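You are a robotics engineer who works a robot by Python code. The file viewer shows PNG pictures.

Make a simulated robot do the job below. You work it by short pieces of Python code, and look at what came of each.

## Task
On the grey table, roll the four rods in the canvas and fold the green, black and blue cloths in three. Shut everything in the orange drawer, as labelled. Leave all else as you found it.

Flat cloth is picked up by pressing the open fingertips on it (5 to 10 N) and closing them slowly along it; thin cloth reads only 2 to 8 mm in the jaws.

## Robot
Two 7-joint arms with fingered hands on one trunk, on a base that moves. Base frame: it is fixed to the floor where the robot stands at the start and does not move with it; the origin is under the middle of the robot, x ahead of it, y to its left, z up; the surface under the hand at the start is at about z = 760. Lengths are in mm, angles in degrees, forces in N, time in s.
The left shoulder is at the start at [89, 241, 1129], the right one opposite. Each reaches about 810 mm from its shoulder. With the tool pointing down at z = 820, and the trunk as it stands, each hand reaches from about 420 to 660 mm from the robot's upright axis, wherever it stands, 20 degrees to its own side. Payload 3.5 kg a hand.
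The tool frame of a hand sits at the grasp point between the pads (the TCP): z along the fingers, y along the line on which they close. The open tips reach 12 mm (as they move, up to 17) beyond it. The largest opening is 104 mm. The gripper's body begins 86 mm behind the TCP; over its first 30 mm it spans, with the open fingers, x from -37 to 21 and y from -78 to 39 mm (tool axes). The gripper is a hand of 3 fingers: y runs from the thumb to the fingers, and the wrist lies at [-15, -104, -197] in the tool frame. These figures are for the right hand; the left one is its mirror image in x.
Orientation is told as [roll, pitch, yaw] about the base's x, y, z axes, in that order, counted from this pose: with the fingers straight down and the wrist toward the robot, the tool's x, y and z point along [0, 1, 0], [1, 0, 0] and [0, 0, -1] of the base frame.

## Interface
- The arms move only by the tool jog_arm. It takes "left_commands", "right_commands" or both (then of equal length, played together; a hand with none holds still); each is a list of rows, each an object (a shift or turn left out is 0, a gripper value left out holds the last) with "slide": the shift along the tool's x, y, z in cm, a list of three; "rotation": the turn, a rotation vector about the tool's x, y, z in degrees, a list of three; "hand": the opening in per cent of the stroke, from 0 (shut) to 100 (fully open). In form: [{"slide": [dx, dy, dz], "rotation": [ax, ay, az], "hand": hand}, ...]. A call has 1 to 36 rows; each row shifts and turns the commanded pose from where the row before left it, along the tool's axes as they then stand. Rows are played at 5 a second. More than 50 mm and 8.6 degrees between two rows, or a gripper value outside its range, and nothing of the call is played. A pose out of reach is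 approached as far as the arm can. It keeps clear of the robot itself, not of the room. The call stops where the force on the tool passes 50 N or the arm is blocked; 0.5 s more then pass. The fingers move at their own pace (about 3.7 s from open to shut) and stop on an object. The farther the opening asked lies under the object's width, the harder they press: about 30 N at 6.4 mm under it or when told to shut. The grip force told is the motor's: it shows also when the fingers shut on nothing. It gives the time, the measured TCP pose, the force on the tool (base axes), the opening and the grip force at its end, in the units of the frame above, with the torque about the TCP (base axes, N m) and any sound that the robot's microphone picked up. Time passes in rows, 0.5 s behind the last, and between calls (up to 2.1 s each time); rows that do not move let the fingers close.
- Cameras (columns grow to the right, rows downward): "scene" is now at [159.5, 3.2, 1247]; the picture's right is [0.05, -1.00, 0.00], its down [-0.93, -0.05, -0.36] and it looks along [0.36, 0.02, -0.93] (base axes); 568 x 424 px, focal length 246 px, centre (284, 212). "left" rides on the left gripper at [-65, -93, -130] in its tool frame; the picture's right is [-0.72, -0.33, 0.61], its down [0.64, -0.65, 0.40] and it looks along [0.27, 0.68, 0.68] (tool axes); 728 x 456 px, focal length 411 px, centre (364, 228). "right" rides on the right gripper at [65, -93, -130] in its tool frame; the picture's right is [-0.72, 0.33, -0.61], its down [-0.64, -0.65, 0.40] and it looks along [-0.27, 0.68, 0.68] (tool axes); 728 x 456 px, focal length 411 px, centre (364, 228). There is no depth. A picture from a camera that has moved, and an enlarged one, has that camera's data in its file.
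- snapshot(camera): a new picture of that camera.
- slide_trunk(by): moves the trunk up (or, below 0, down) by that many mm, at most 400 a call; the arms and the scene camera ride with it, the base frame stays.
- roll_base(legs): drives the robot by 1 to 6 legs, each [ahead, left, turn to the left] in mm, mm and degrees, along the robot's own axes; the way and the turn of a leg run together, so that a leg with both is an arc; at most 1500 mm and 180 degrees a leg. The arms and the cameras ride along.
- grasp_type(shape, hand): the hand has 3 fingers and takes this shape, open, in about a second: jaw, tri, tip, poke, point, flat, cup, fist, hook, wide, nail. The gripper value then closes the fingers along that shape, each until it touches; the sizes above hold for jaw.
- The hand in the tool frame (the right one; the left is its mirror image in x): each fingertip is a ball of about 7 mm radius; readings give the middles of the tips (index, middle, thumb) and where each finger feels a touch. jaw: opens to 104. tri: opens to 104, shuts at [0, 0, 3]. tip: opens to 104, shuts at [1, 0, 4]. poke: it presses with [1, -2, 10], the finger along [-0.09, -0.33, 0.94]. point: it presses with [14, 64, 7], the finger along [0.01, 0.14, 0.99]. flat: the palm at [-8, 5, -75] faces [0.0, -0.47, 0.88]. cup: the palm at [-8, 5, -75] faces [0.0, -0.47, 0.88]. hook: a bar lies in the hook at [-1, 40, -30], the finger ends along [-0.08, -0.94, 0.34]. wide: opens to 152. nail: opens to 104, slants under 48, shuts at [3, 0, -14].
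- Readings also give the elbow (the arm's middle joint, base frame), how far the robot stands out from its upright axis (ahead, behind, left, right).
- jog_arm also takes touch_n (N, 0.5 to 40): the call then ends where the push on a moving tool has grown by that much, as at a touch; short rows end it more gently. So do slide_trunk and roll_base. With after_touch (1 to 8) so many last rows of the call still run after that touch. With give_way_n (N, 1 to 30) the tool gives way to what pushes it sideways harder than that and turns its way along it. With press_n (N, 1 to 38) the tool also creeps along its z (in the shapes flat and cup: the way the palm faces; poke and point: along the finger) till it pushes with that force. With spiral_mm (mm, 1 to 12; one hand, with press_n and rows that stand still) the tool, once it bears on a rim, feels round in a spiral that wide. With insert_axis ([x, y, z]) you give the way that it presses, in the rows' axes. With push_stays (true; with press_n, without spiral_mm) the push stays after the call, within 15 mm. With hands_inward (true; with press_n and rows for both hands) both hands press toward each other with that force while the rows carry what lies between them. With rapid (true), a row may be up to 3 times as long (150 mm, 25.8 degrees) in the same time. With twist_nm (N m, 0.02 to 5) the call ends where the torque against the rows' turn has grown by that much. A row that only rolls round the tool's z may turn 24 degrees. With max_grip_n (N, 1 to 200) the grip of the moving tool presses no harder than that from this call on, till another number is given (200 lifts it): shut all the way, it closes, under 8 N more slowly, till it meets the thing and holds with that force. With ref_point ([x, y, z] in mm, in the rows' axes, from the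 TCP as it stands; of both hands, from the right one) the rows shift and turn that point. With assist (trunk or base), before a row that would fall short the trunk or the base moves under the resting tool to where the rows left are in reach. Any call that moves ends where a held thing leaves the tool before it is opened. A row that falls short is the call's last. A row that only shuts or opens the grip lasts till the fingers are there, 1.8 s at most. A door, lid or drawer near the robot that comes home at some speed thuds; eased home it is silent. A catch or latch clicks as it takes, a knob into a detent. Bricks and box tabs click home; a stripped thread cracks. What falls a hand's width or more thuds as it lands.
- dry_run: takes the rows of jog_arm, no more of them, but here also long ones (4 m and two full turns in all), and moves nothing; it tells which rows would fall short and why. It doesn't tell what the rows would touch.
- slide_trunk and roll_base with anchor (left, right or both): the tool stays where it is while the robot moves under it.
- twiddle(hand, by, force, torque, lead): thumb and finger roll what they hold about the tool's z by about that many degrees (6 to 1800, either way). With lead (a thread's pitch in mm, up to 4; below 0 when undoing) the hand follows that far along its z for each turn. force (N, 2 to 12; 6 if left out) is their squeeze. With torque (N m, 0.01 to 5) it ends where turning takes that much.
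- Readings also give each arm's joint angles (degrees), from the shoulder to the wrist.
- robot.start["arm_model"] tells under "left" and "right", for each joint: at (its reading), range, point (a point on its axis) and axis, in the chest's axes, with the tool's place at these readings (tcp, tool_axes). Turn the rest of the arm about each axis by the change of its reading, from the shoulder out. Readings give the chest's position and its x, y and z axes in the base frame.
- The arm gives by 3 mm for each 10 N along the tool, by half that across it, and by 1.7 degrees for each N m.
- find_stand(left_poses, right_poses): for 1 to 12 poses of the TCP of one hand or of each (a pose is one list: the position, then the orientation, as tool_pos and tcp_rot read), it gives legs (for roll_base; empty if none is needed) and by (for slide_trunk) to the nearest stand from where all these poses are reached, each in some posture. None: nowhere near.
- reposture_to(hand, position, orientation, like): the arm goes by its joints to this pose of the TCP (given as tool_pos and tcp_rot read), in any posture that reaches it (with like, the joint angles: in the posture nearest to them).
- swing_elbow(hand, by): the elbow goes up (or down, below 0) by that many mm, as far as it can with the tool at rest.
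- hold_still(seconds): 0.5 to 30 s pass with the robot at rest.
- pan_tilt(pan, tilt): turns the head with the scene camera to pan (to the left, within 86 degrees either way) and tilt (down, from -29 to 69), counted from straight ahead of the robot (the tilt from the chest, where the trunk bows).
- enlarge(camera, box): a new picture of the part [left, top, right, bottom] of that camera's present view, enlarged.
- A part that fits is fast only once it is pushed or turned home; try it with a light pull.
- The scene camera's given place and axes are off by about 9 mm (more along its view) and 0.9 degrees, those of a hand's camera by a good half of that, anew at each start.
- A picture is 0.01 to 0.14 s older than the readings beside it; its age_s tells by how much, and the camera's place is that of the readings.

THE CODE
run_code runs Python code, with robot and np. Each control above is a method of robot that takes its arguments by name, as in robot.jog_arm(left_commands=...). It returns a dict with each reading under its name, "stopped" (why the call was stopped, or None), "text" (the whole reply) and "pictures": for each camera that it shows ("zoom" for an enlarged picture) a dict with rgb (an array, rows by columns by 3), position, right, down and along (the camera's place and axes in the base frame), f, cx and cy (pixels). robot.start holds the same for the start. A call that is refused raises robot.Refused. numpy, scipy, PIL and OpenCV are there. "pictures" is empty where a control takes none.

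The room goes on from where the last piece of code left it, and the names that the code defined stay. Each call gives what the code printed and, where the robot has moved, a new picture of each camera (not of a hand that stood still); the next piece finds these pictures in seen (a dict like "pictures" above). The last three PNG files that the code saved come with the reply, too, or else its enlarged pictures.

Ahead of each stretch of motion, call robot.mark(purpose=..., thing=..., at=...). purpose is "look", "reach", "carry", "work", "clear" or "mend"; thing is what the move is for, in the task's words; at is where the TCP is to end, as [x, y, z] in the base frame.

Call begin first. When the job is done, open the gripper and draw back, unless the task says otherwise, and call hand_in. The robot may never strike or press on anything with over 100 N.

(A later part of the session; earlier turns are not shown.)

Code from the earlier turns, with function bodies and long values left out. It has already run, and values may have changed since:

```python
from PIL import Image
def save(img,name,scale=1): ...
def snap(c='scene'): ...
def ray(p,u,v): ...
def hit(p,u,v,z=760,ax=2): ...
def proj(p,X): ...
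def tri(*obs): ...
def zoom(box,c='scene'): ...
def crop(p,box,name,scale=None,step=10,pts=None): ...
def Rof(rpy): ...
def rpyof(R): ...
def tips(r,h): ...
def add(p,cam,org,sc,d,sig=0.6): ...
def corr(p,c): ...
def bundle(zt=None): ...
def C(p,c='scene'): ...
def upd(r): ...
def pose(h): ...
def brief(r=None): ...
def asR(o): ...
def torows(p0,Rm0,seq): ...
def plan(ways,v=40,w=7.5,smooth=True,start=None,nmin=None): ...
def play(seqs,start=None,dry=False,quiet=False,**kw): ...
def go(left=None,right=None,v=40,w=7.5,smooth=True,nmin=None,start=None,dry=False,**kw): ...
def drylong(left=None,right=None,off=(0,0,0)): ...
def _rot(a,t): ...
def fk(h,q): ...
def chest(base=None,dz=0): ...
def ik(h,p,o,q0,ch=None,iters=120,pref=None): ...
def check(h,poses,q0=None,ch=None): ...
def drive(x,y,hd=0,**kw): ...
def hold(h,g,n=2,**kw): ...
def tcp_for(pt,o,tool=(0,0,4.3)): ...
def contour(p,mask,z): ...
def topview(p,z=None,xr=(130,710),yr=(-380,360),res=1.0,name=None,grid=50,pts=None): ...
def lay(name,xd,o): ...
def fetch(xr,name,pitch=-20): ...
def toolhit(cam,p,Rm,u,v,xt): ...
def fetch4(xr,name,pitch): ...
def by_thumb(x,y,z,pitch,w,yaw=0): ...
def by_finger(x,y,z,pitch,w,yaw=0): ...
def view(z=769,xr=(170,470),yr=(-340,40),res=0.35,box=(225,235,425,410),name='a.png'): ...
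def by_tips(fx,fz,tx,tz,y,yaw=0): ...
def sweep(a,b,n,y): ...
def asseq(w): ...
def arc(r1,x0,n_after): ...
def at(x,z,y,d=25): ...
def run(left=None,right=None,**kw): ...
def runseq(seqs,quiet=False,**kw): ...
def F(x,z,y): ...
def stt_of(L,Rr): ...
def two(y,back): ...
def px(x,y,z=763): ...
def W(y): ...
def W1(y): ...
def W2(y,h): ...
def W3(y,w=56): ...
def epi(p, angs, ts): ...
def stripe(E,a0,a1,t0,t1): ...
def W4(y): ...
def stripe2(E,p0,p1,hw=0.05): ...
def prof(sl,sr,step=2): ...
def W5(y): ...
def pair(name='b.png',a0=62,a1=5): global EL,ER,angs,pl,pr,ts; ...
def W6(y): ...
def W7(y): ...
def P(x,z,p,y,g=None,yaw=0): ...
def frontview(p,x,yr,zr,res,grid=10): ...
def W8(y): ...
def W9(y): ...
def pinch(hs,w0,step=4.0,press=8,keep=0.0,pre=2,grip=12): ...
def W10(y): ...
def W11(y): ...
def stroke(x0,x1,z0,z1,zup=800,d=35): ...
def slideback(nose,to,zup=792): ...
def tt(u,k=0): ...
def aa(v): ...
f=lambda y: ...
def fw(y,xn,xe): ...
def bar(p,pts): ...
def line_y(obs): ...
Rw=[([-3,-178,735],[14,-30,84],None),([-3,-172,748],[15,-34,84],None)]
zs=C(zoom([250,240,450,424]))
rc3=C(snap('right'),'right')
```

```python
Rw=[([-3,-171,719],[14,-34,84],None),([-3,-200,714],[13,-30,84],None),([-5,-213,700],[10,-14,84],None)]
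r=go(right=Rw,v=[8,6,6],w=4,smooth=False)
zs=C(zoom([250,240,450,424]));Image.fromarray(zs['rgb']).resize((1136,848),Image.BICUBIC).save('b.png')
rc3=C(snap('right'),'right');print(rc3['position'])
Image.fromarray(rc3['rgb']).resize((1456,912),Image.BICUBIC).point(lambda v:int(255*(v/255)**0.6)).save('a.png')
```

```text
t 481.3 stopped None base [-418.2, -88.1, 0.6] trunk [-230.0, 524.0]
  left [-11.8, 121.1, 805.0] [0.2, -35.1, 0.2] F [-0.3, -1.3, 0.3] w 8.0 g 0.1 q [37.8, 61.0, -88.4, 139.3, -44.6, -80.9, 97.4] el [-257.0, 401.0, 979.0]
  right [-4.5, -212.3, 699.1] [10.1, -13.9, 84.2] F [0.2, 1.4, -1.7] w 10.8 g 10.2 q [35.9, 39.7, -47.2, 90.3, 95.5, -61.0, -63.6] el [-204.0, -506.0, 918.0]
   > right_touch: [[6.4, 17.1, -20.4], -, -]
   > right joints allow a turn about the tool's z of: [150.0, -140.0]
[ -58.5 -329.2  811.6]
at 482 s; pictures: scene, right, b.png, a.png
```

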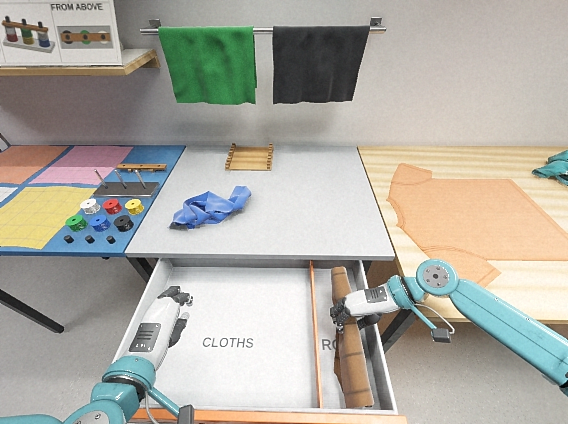

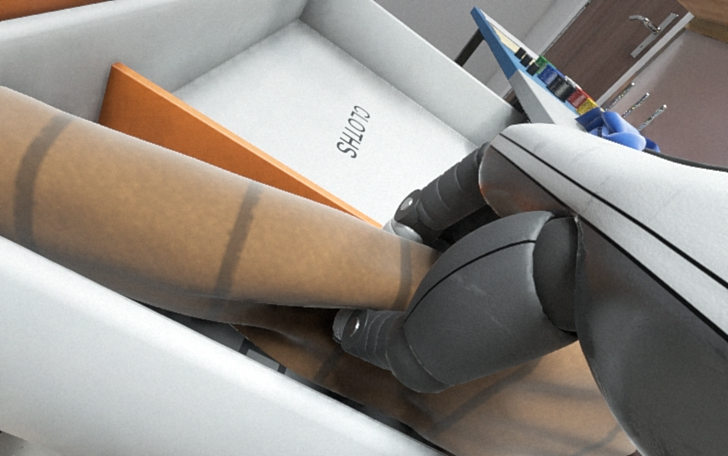

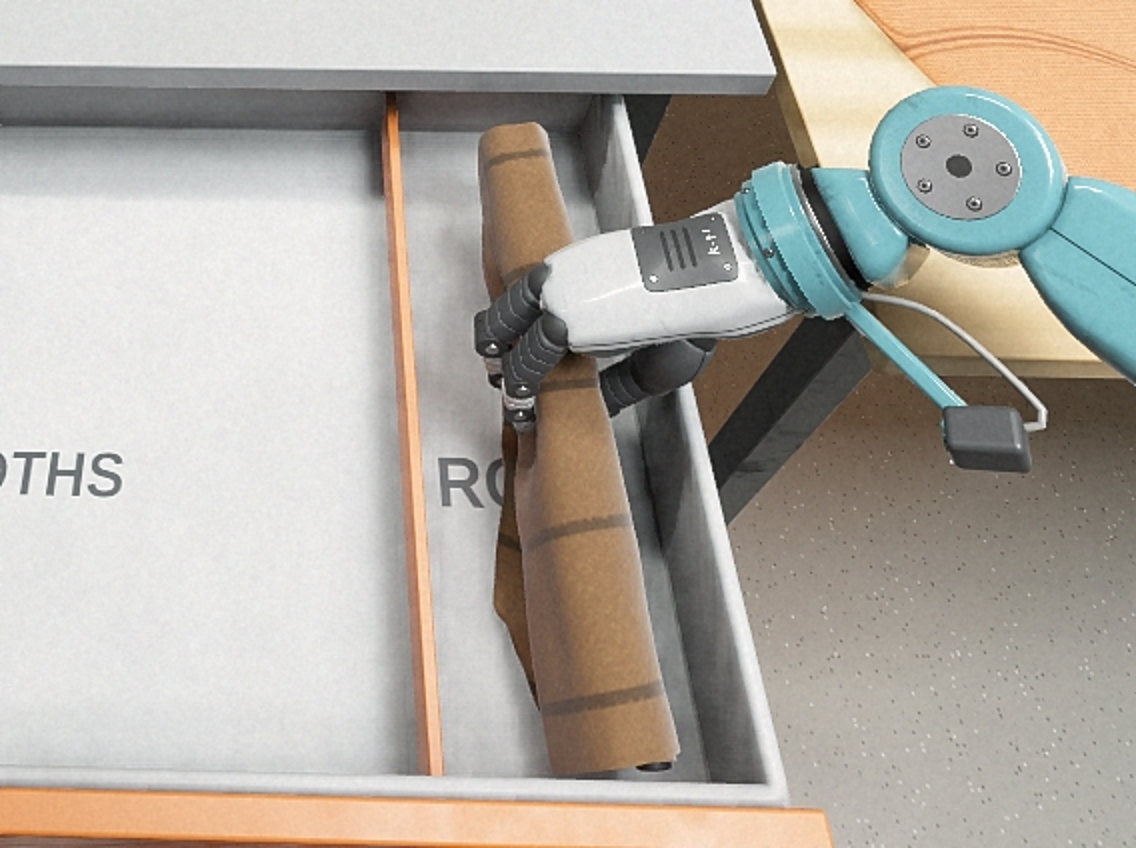

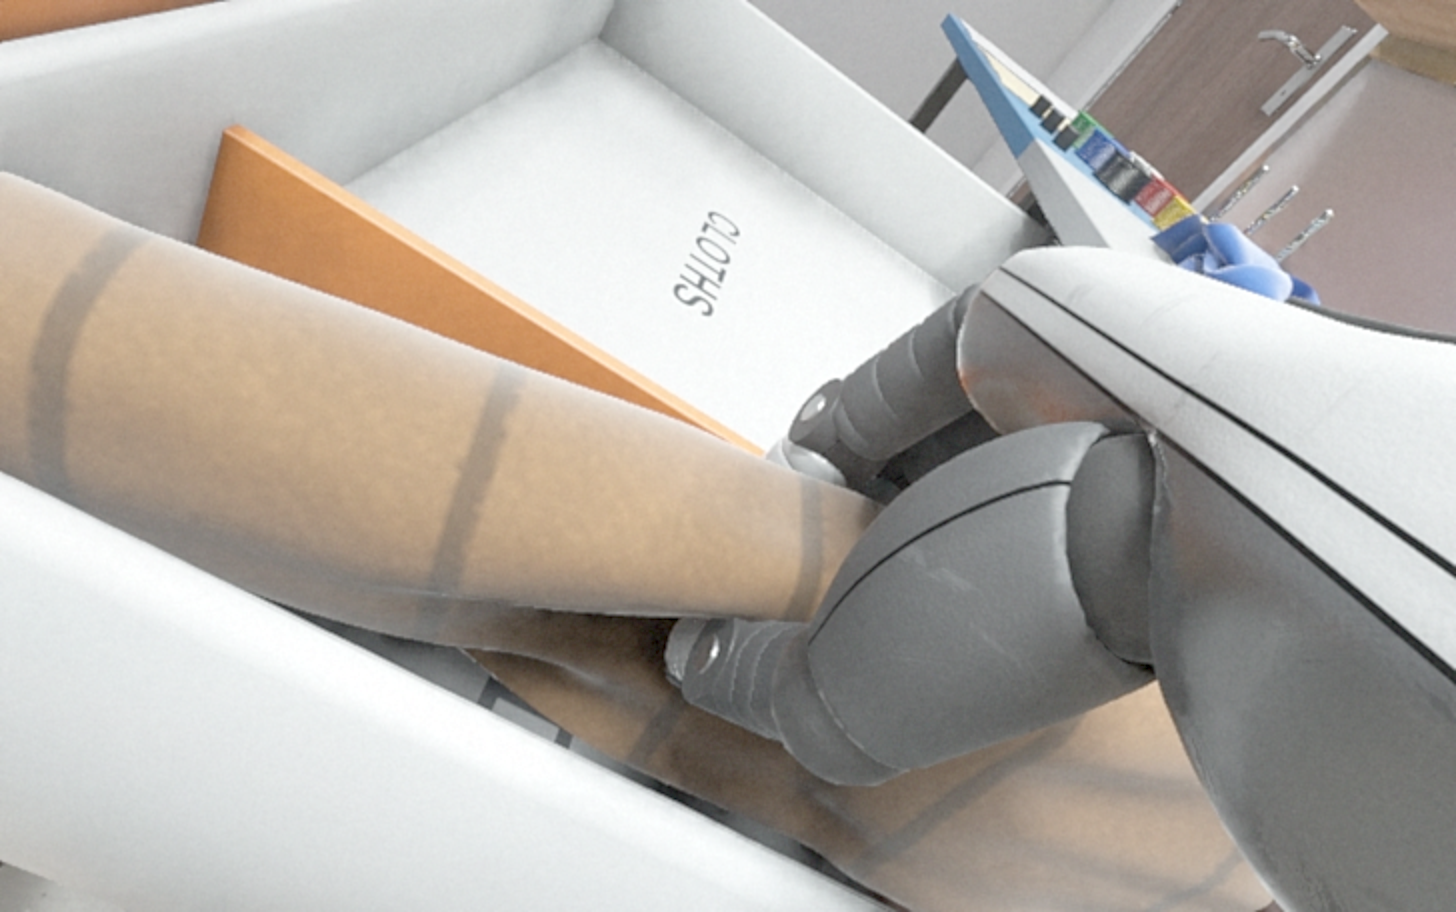

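```python
Rw=[([-6,-217,682],[5,-2,85],None),([-7,-217,670],[1,3,86],None)]
r=go(right=Rw,v=[5,4],w=4,touch_n=6)
zs=C(zoom([250,240,450,424]));Image.fromarray(zs['rgb']).resize((1136,848),Image.BICUBIC).save('b.png')
z=zoom([322,372,382,417]);Image.fromarray(z['rgb']).resize((1136,848),Image.BICUBIC).point(lambda v:int(255*(v/255)**0.8)).save('c.png')
```

```text
t 486.2 stopped stopped in row 7 (right hand): the force on the tool changed by as much as was asked; the commanded pose now lies on the row's line, as far along as the tool got base [-418.3, -88.1, 0.6] trunk [-230.0, 524.0]
  left [-12.0, 121.1, 805.1] [0.2, -35.1, 0.2] F [-0.4, -1.4, 0.4] w 8.0 g 0.0 q [37.7, 61.0, -88.4, 139.3, -44.6, -80.9, 97.4] el [-257.0, 401.0, 979.0]
  right [-7.0, -216.7, 675.5] [1.9, 1.4, 85.9] F [0.2, -0.2, -0.1] w 11.0 g 9.6 q [39.8, 40.2, -56.6, 98.5, 72.6, -58.5, -46.8] el [-193.0, -506.0, 924.0]
   > right_touch: [[6.3, 17.5, -20.8], -, -]
   > right joints allow a turn about the tool's z of: [140.0, -160.0]
   > stopped in row 7 (right hand): the force on the tool changed by as much as was asked; the commanded pose now lies on the row's line, as far along as the tool got
at 487 s; pictures: scene, right, b.png, c.png
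```

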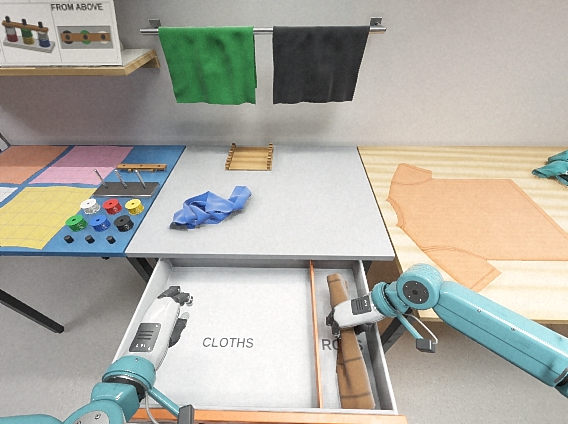

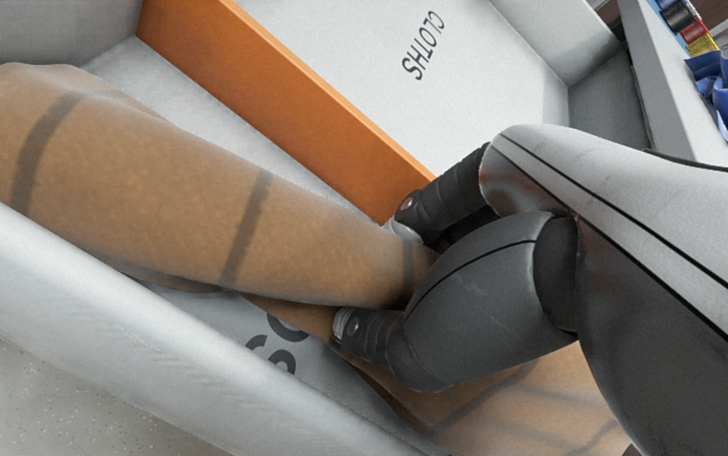

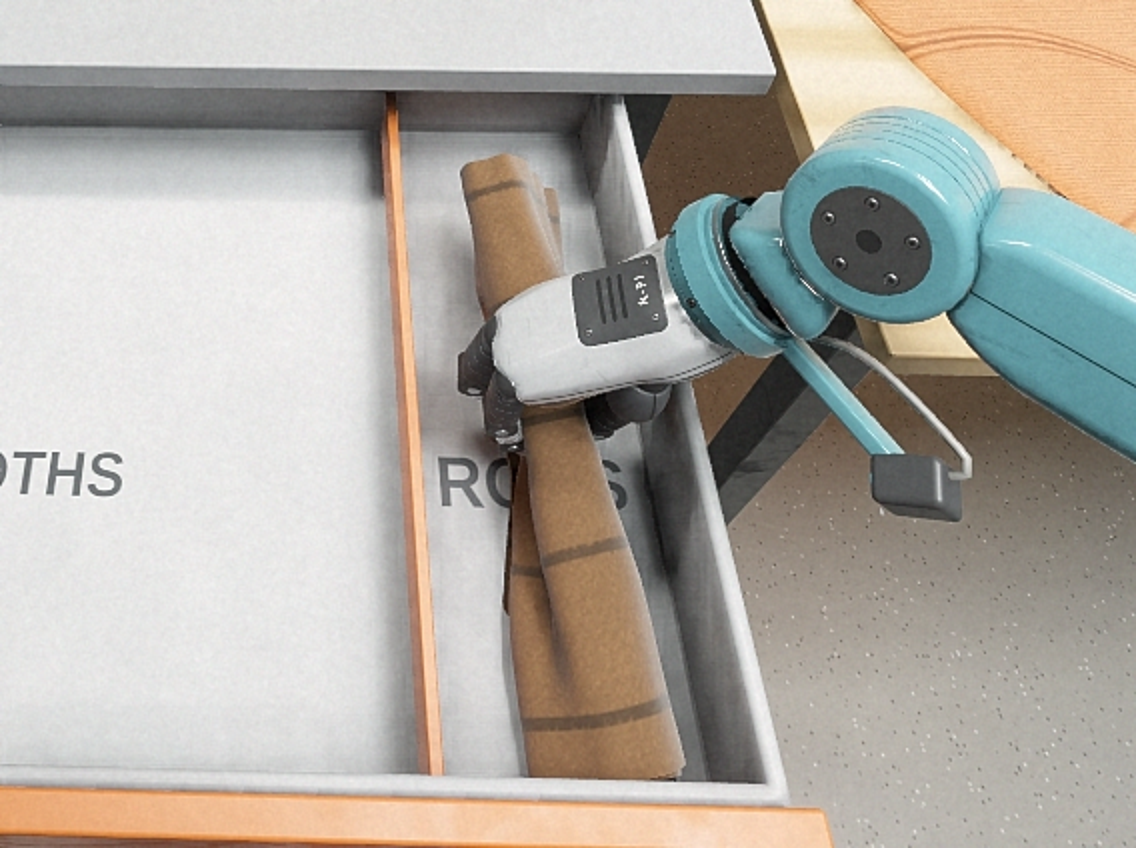

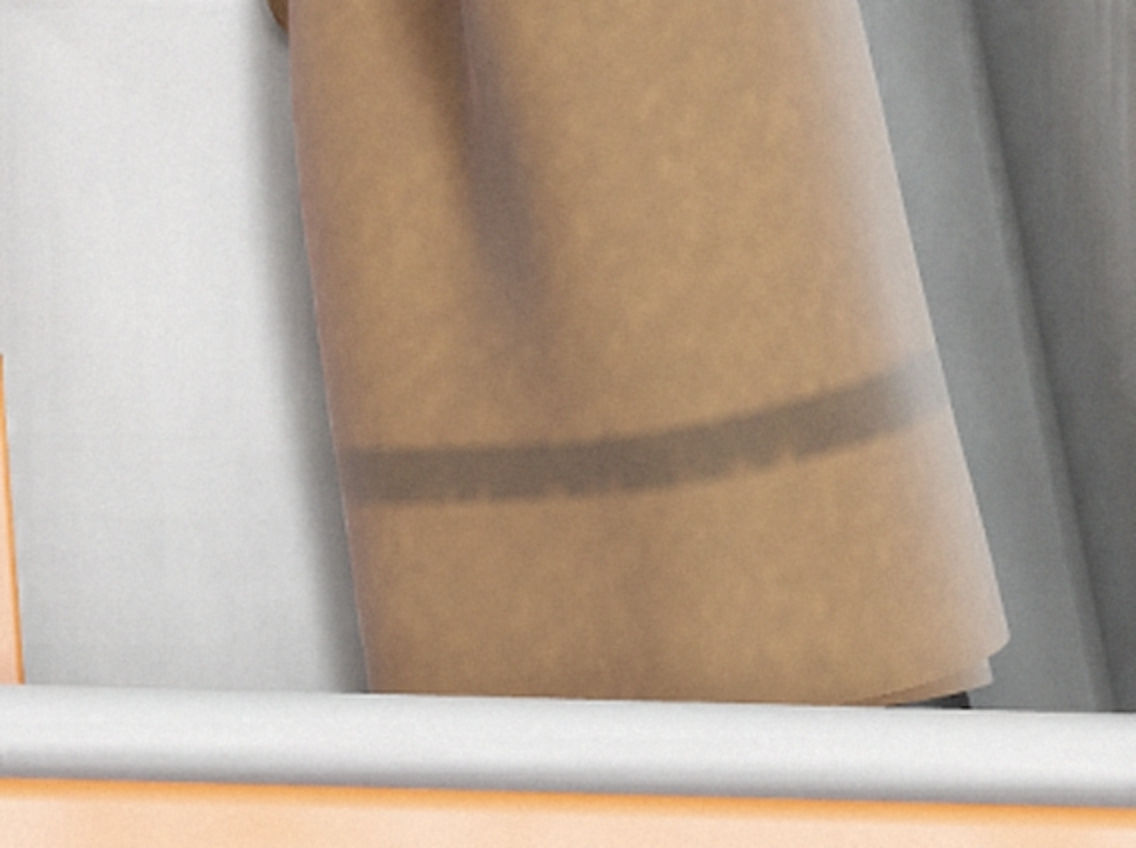

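```python
robot.mark(purpose='work',thing='canvas roll (push the rod in)',at=[-22,-214,677])
r=go(right=[([-23,-214,677],[1,3,88],None)],v=3,w=3,touch_n=4)
zs=C(zoom([250,240,450,424]));Image.fromarray(zs['rgb']).resize((1136,848),Image.BICUBIC).save('b.png')
```

```text
t 488.3 stopped None base [-418.2, -88.1, 0.6] trunk [-230.0, 524.0]
  left [-11.8, 121.1, 805.1] [0.2, -35.1, 0.2] F [-0.1, -1.8, 0.5] w 8.0 g 0.0 q [37.8, 61.0, -88.4, 139.3, -44.6, -80.9, 97.4] el [-257.0, 401.0, 979.0]
  right [-22.1, -214.4, 676.6] [1.3, 2.7, 87.5] F [2.9, 0.5, -0.4] w 10.4 g 10.5 q [39.0, 41.1, -57.6, 102.2, 69.7, -59.1, -44.6] el [-198.0, -509.0, 924.0]
   > right_touch: [[5.6, 16.9, -20.9], -, -]
   > right joints allow a turn about the tool's z of: [140.0, -170.0]
at 488 s; pictures: scene, right, b.png
```

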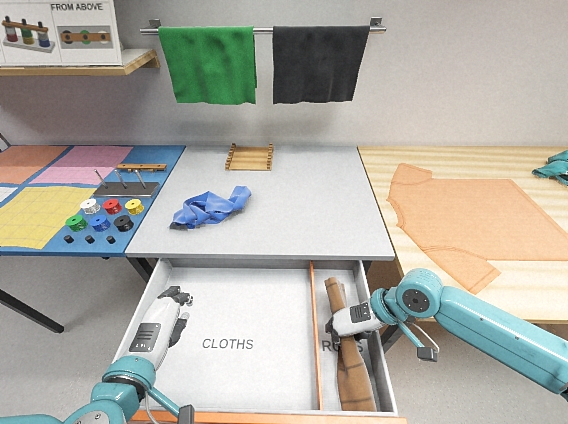

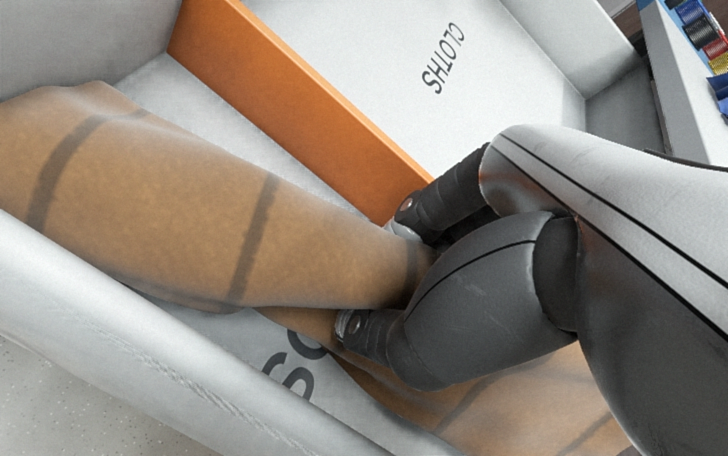

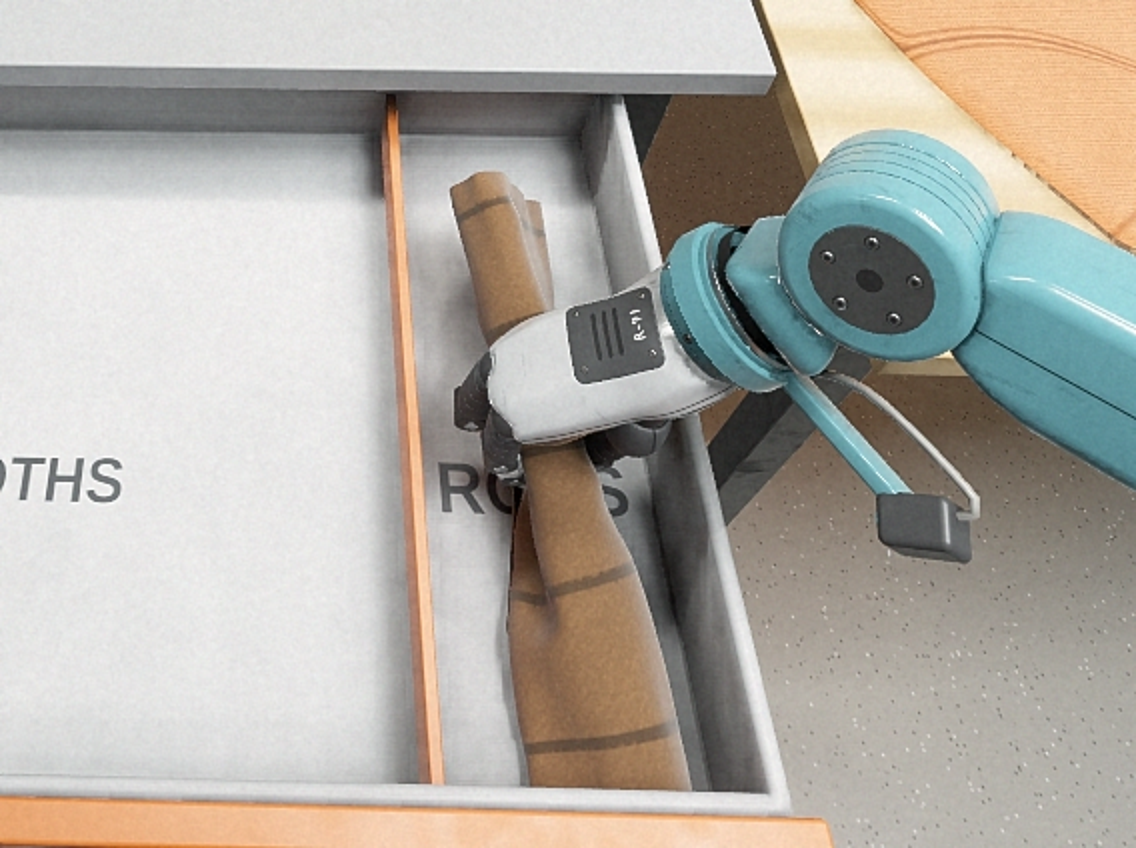

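```python
robot.mark(purpose='carry',thing='canvas roll',at=[5,-213,676])
r=go(right=[([5,-213,676],[1,5,82],None)],v=5,w=3)
zs=C(zoom([250,240,450,424]));Image.fromarray(zs['rgb']).resize((1136,848),Image.BICUBIC).save('b.png')
```

```text
t 489.8 stopped None base [-418.2, -88.1, 0.6] trunk [-230.0, 524.0]
  left [-11.9, 121.1, 805.1] [0.2, -35.1, 0.2] F [-0.1, -1.7, 0.9] w 8.0 g 0.1 q [37.8, 61.0, -88.4, 139.3, -44.6, -80.9, 97.4] el [-257.0, 401.0, 979.0]
  right [4.2, -213.0, 675.6] [1.0, 5.2, 82.5] F [-1.0, -0.5, -0.6] w 10.4 g 9.9 q [41.4, 38.1, -57.5, 98.5, 65.8, -60.4, -39.0] el [-185.0, -496.1, 922.0]
   > right_touch: [[5.7, 16.6, -21.3], -, -]
   > right joints allow a turn about the tool's z of: [140.0, -160.0]
at 490 s; pictures: scene, right, b.png
```

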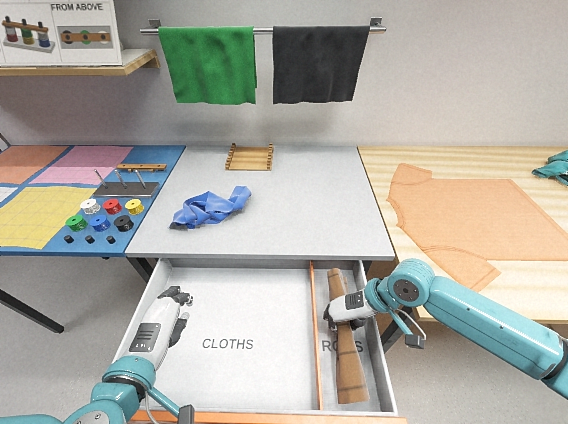

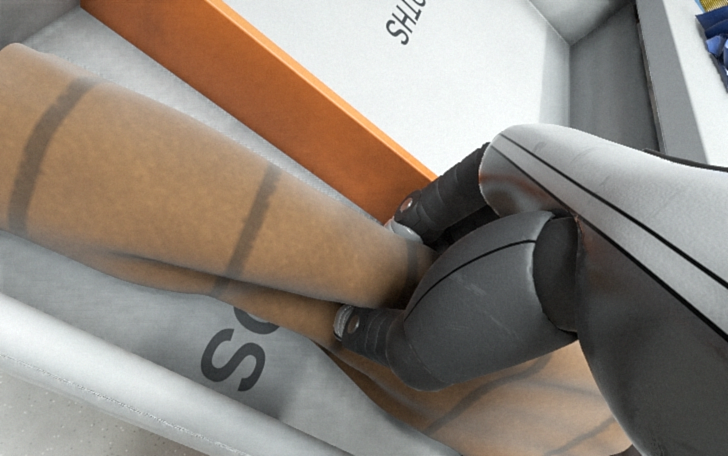

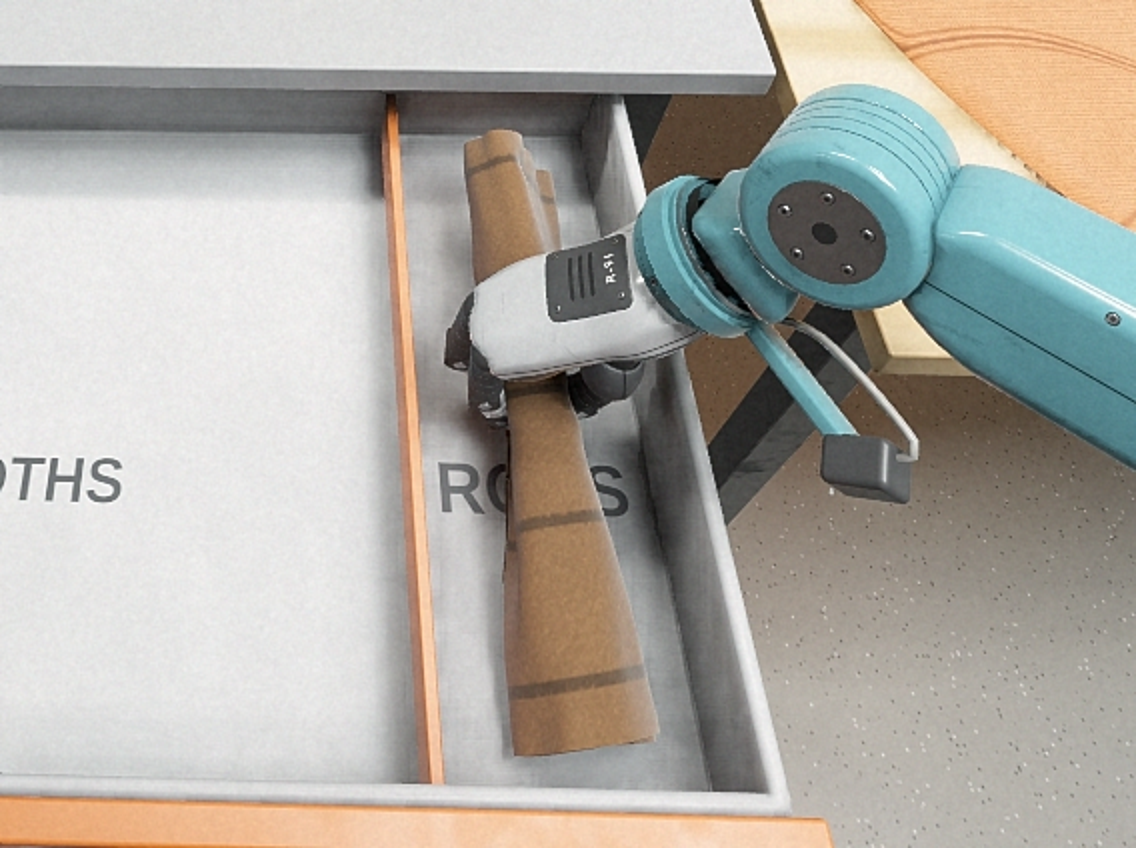

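```python
robot.mark(purpose='clear',thing='canvas roll',at=[5,-205,790])
Rw=[([5,-213,675],[0,6,84],24),([5,-212,674],[0,6,86],40),([5,-211,674],[0,6,88],58)]
r=run(right=Rw,v=5,w=3,nmin=[3,3,4])
zs=C(zoom([250,240,450,424]));Image.fromarray(zs['rgb']).resize((1136,848),Image.BICUBIC).save('b.png')
```

```text
t 492.1 stopped None base [-418.2, -88.2, 0.5] trunk [-230.0, 524.0]
  left [-11.8, 120.9, 805.2] [0.2, -35.1, 0.2] F [0.0, -1.2, 0.5] w 8.0 g 0.0 q [37.8, 61.0, -88.4, 139.3, -44.6, -80.9, 97.4] el [-257.0, 401.0, 979.0]
  right [5.3, -211.8, 673.9] [0.0, 5.8, 87.5] F [1.3, -4.2, 0.5] w 56.4 g 0.1 q [42.7, 37.2, -58.6, 97.1, 67.3, -61.7, -44.4] el [-179.0, -492.0, 923.0]
   > right_touch: [-, [-11.2, 62.4, -28.3], -]
   > right joints allow a turn about the tool's z of: [140.0, -160.0]
at 492 s; pictures: scene, right, b.png
```

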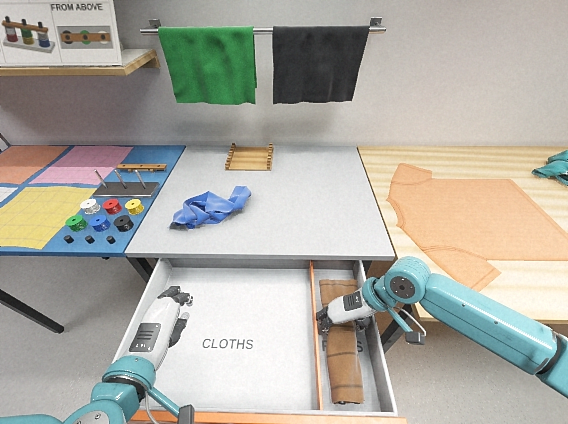

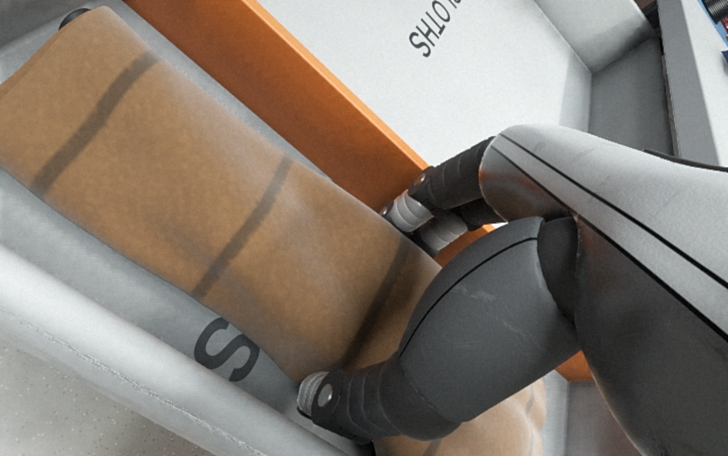

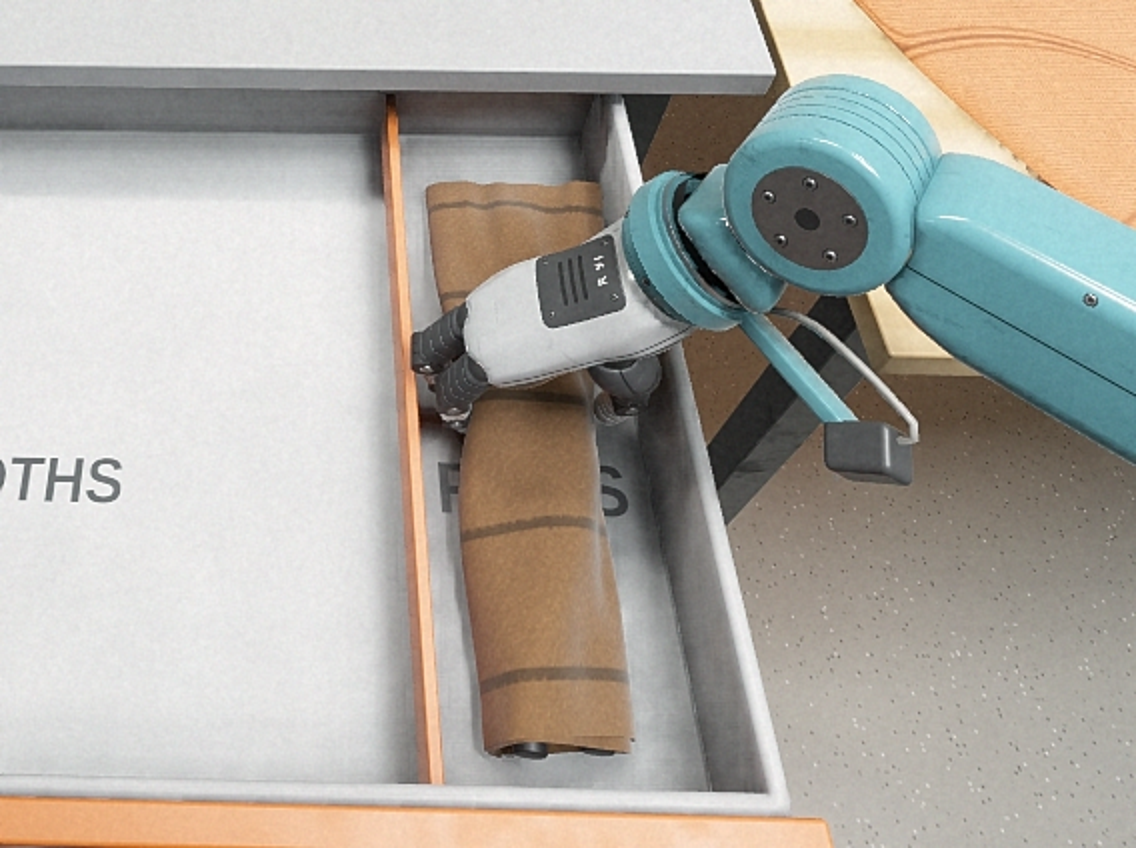

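```python
Rw=[([5,-214,682],[0,6,88],None),([5,-214,715],[0,6,88],None),([-10,-225,785],[0,4,80],None)]
r=run(right=Rw,v=[5,10,20],w=4)
zs=C(zoom([250,240,450,424]));Image.fromarray(zs['rgb']).resize((1136,848),Image.BICUBIC).save('b.png')
```

```text
t 494.4 stopped None base [-418.2, -88.1, 0.6] trunk [-230.0, 524.0]
  left [-11.9, 121.1, 805.1] [0.2, -35.1, 0.2] F [0.5, -1.1, 0.6] w 8.0 g 0.0 q [37.7, 61.1, -88.4, 139.3, -44.6, -80.9, 97.5] el [-257.0, 401.0, 980.0]
  right [-10.6, -224.1, 784.9] [-0.4, 4.4, 80.0] F [0.0, -0.4, -0.6] w 58.0 g 0.0 q [45.6, 46.7, -51.6, 118.7, 68.7, -69.6, -24.4] el [-184.0, -533.0, 958.0]
   > right joints allow a turn about the tool's z of: [100.0, -180.0]
at 494 s; pictures: scene, right, b.png
```

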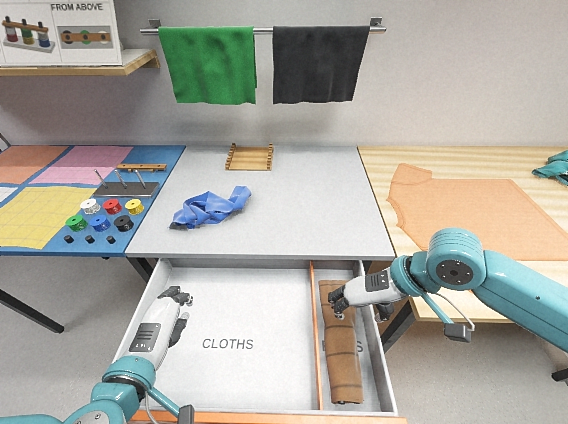

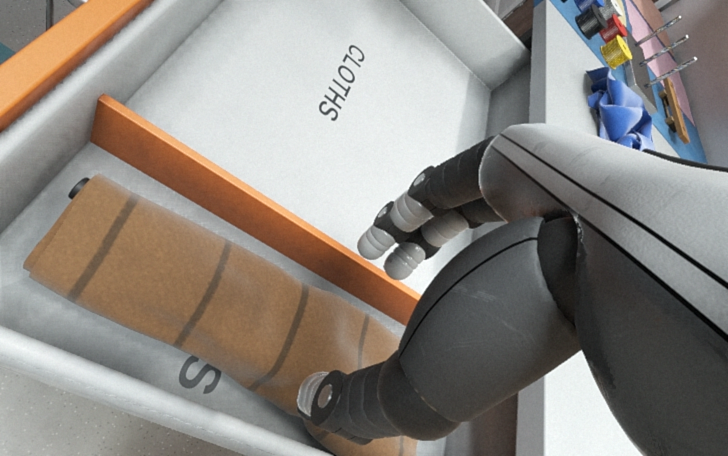

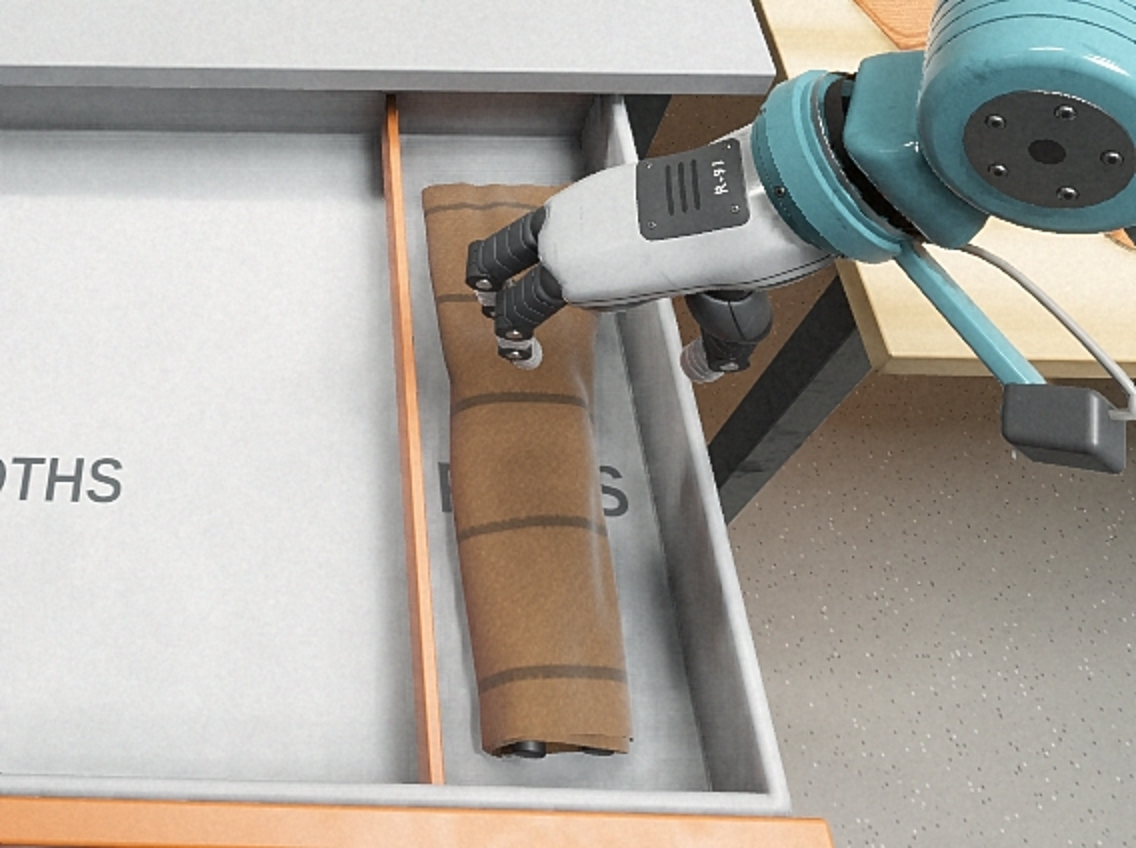

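```python
z=zoom([322,372,382,417]);Image.fromarray(z['rgb']).resize((1136,848),Image.BICUBIC).point(lambda v:int(255*(v/255)**0.7)).save('c.png')
z=zoom([0,140,240,290],'right');Image.fromarray(z['rgb']).resize((1092,684),Image.BICUBIC).point(lambda v:int(255*(v/255)**0.7)).save('a.png')
z=zoom([240,300,480,456],'right');Image.fromarray(z['rgb']).resize((1092,684),Image.BICUBIC).point(lambda v:int(255*(v/255)**0.7)).save('b.png')
```

```text
at 494 s; pictures: c.png, a.png, b.png
```

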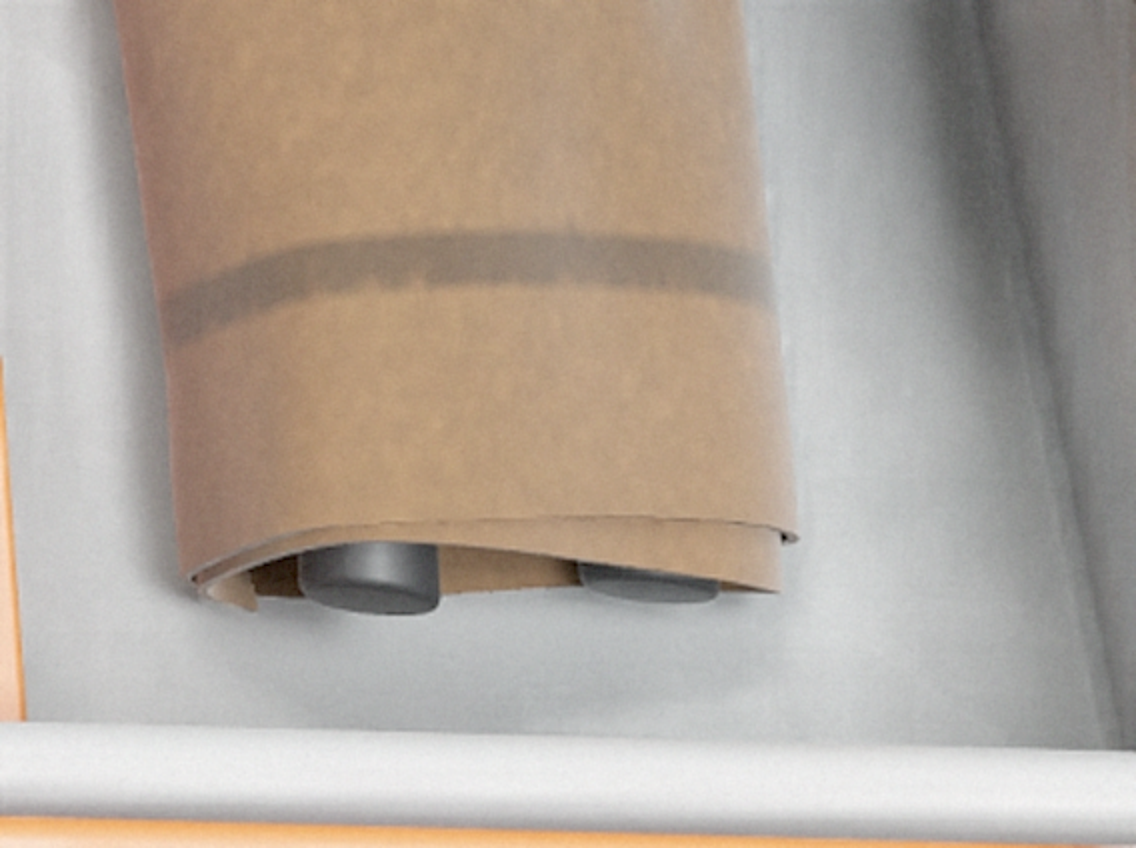

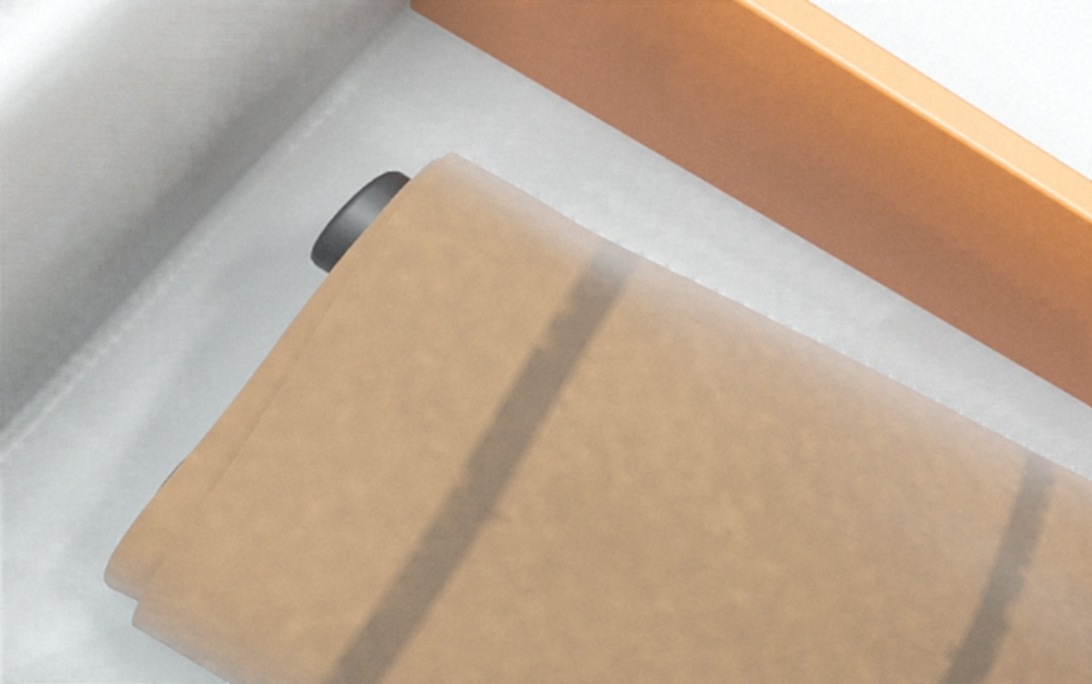

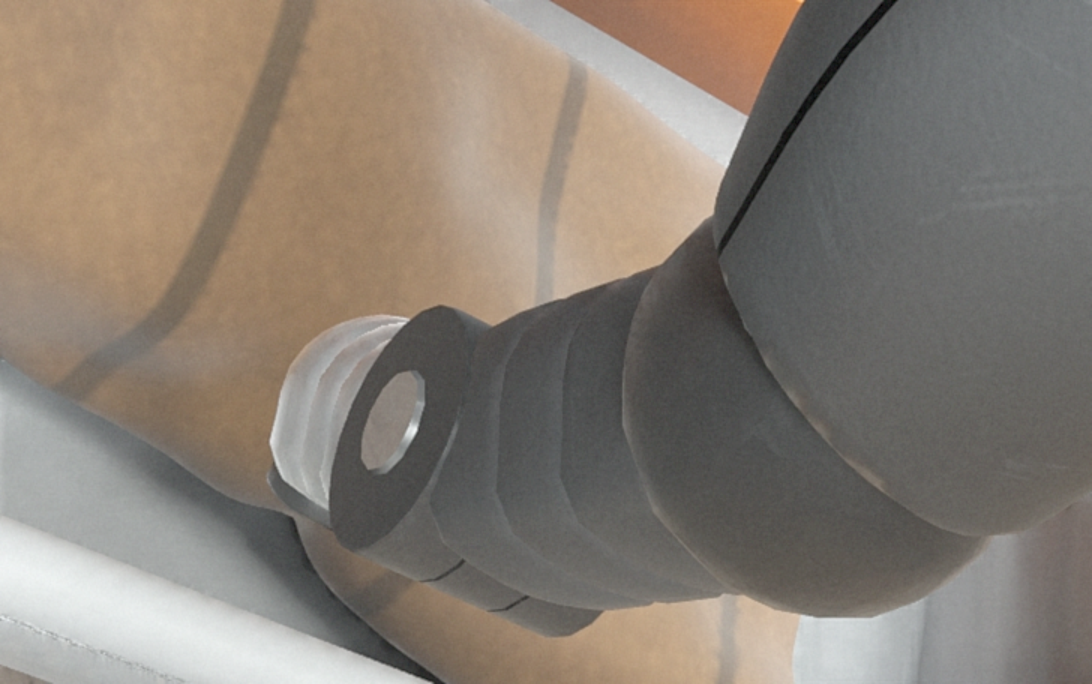

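```python
robot.mark(purpose='clear',thing='canvas roll',at=[0,-290,850])
r=run(right=[([0,-290,845],[0,-5,40],20)],v=20,w=6)
zs=C(zoom([290,255,410,345]));Image.fromarray(zs['rgb']).resize((1136,848),Image.BICUBIC).save('b.png')
```

```text
t 496.2 stopped None base [-418.2, -88.1, 0.6] trunk [-230.0, 524.0]
  left [-11.9, 121.2, 805.1] [0.2, -35.1, 0.2] F [-0.3, -0.9, 0.7] w 8.0 g 0.0 q [37.8, 61.1, -88.4, 139.3, -44.6, -80.9, 97.4] el [-257.0, 401.0, 980.0]
  right [0.7, -289.5, 844.9] [0.6, -5.0, 40.0] F [-0.6, -0.6, -1.7] w 18.1 g 0.0 q [29.8, 65.2, -34.1, 136.3, 52.0, -57.6, 19.2] el [-257.0, -597.0, 1006.0]
   > right joints allow a turn about the tool's z of: [30.0, -220.0]
at 496 s; pictures: scene, right, b.png
```

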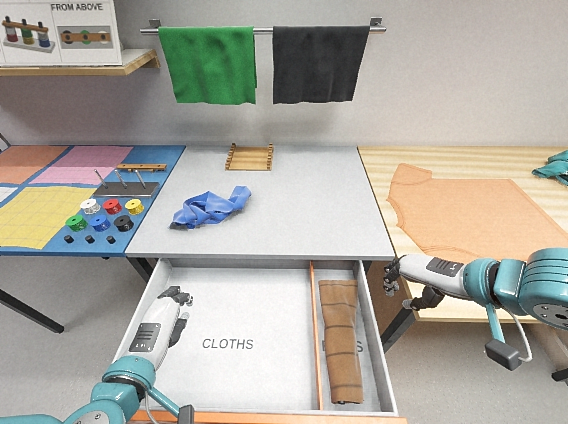

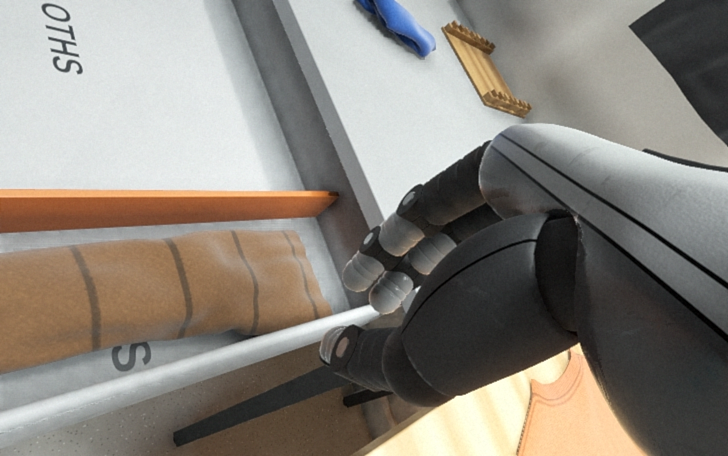

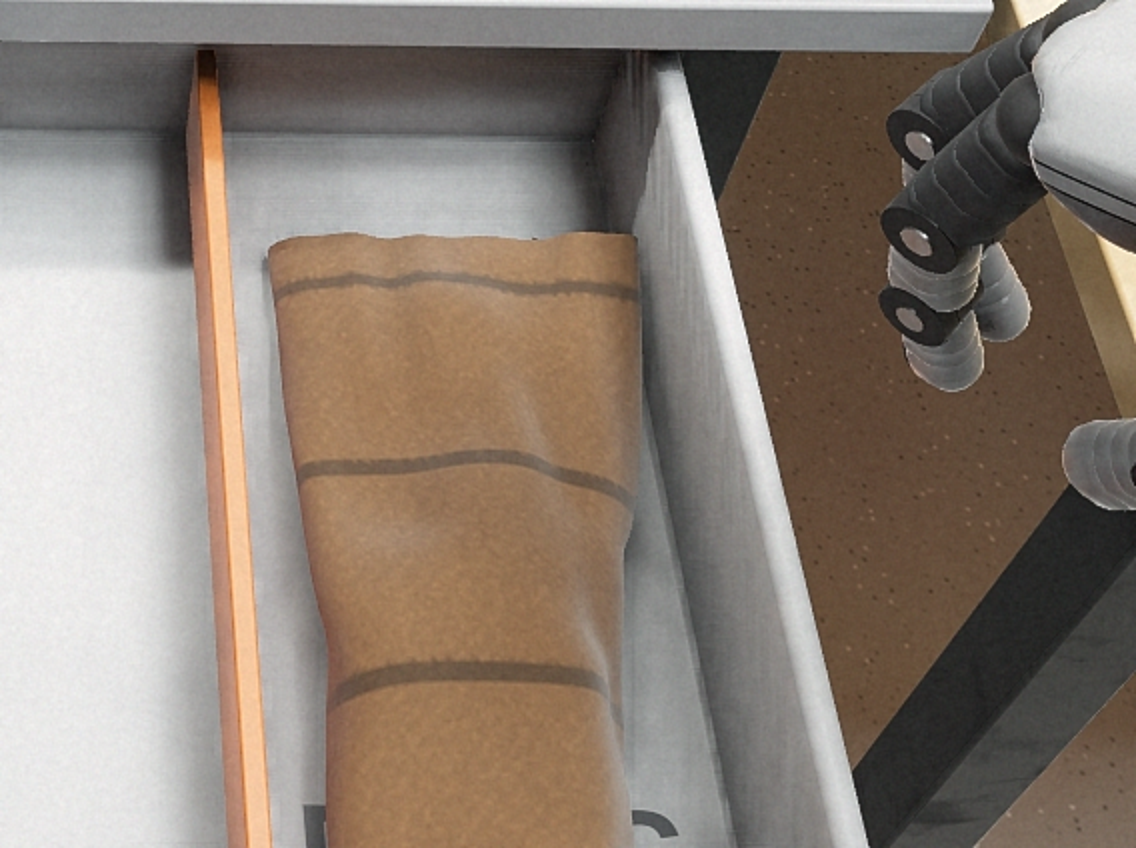

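```python
z=zoom([170,215,350,345],'right');Image.fromarray(z['rgb']).resize((1456,912),Image.BICUBIC).point(lambda v:int(255*(v/255)**0.7)).save('a.png')
z=zoom([330,275,380,315]);Image.fromarray(z['rgb']).resize((1136,848),Image.BICUBIC).point(lambda v:int(255*(v/255)**0.8)).save('b.png')
```

```text
at 496 s; pictures: a.png, b.png
```

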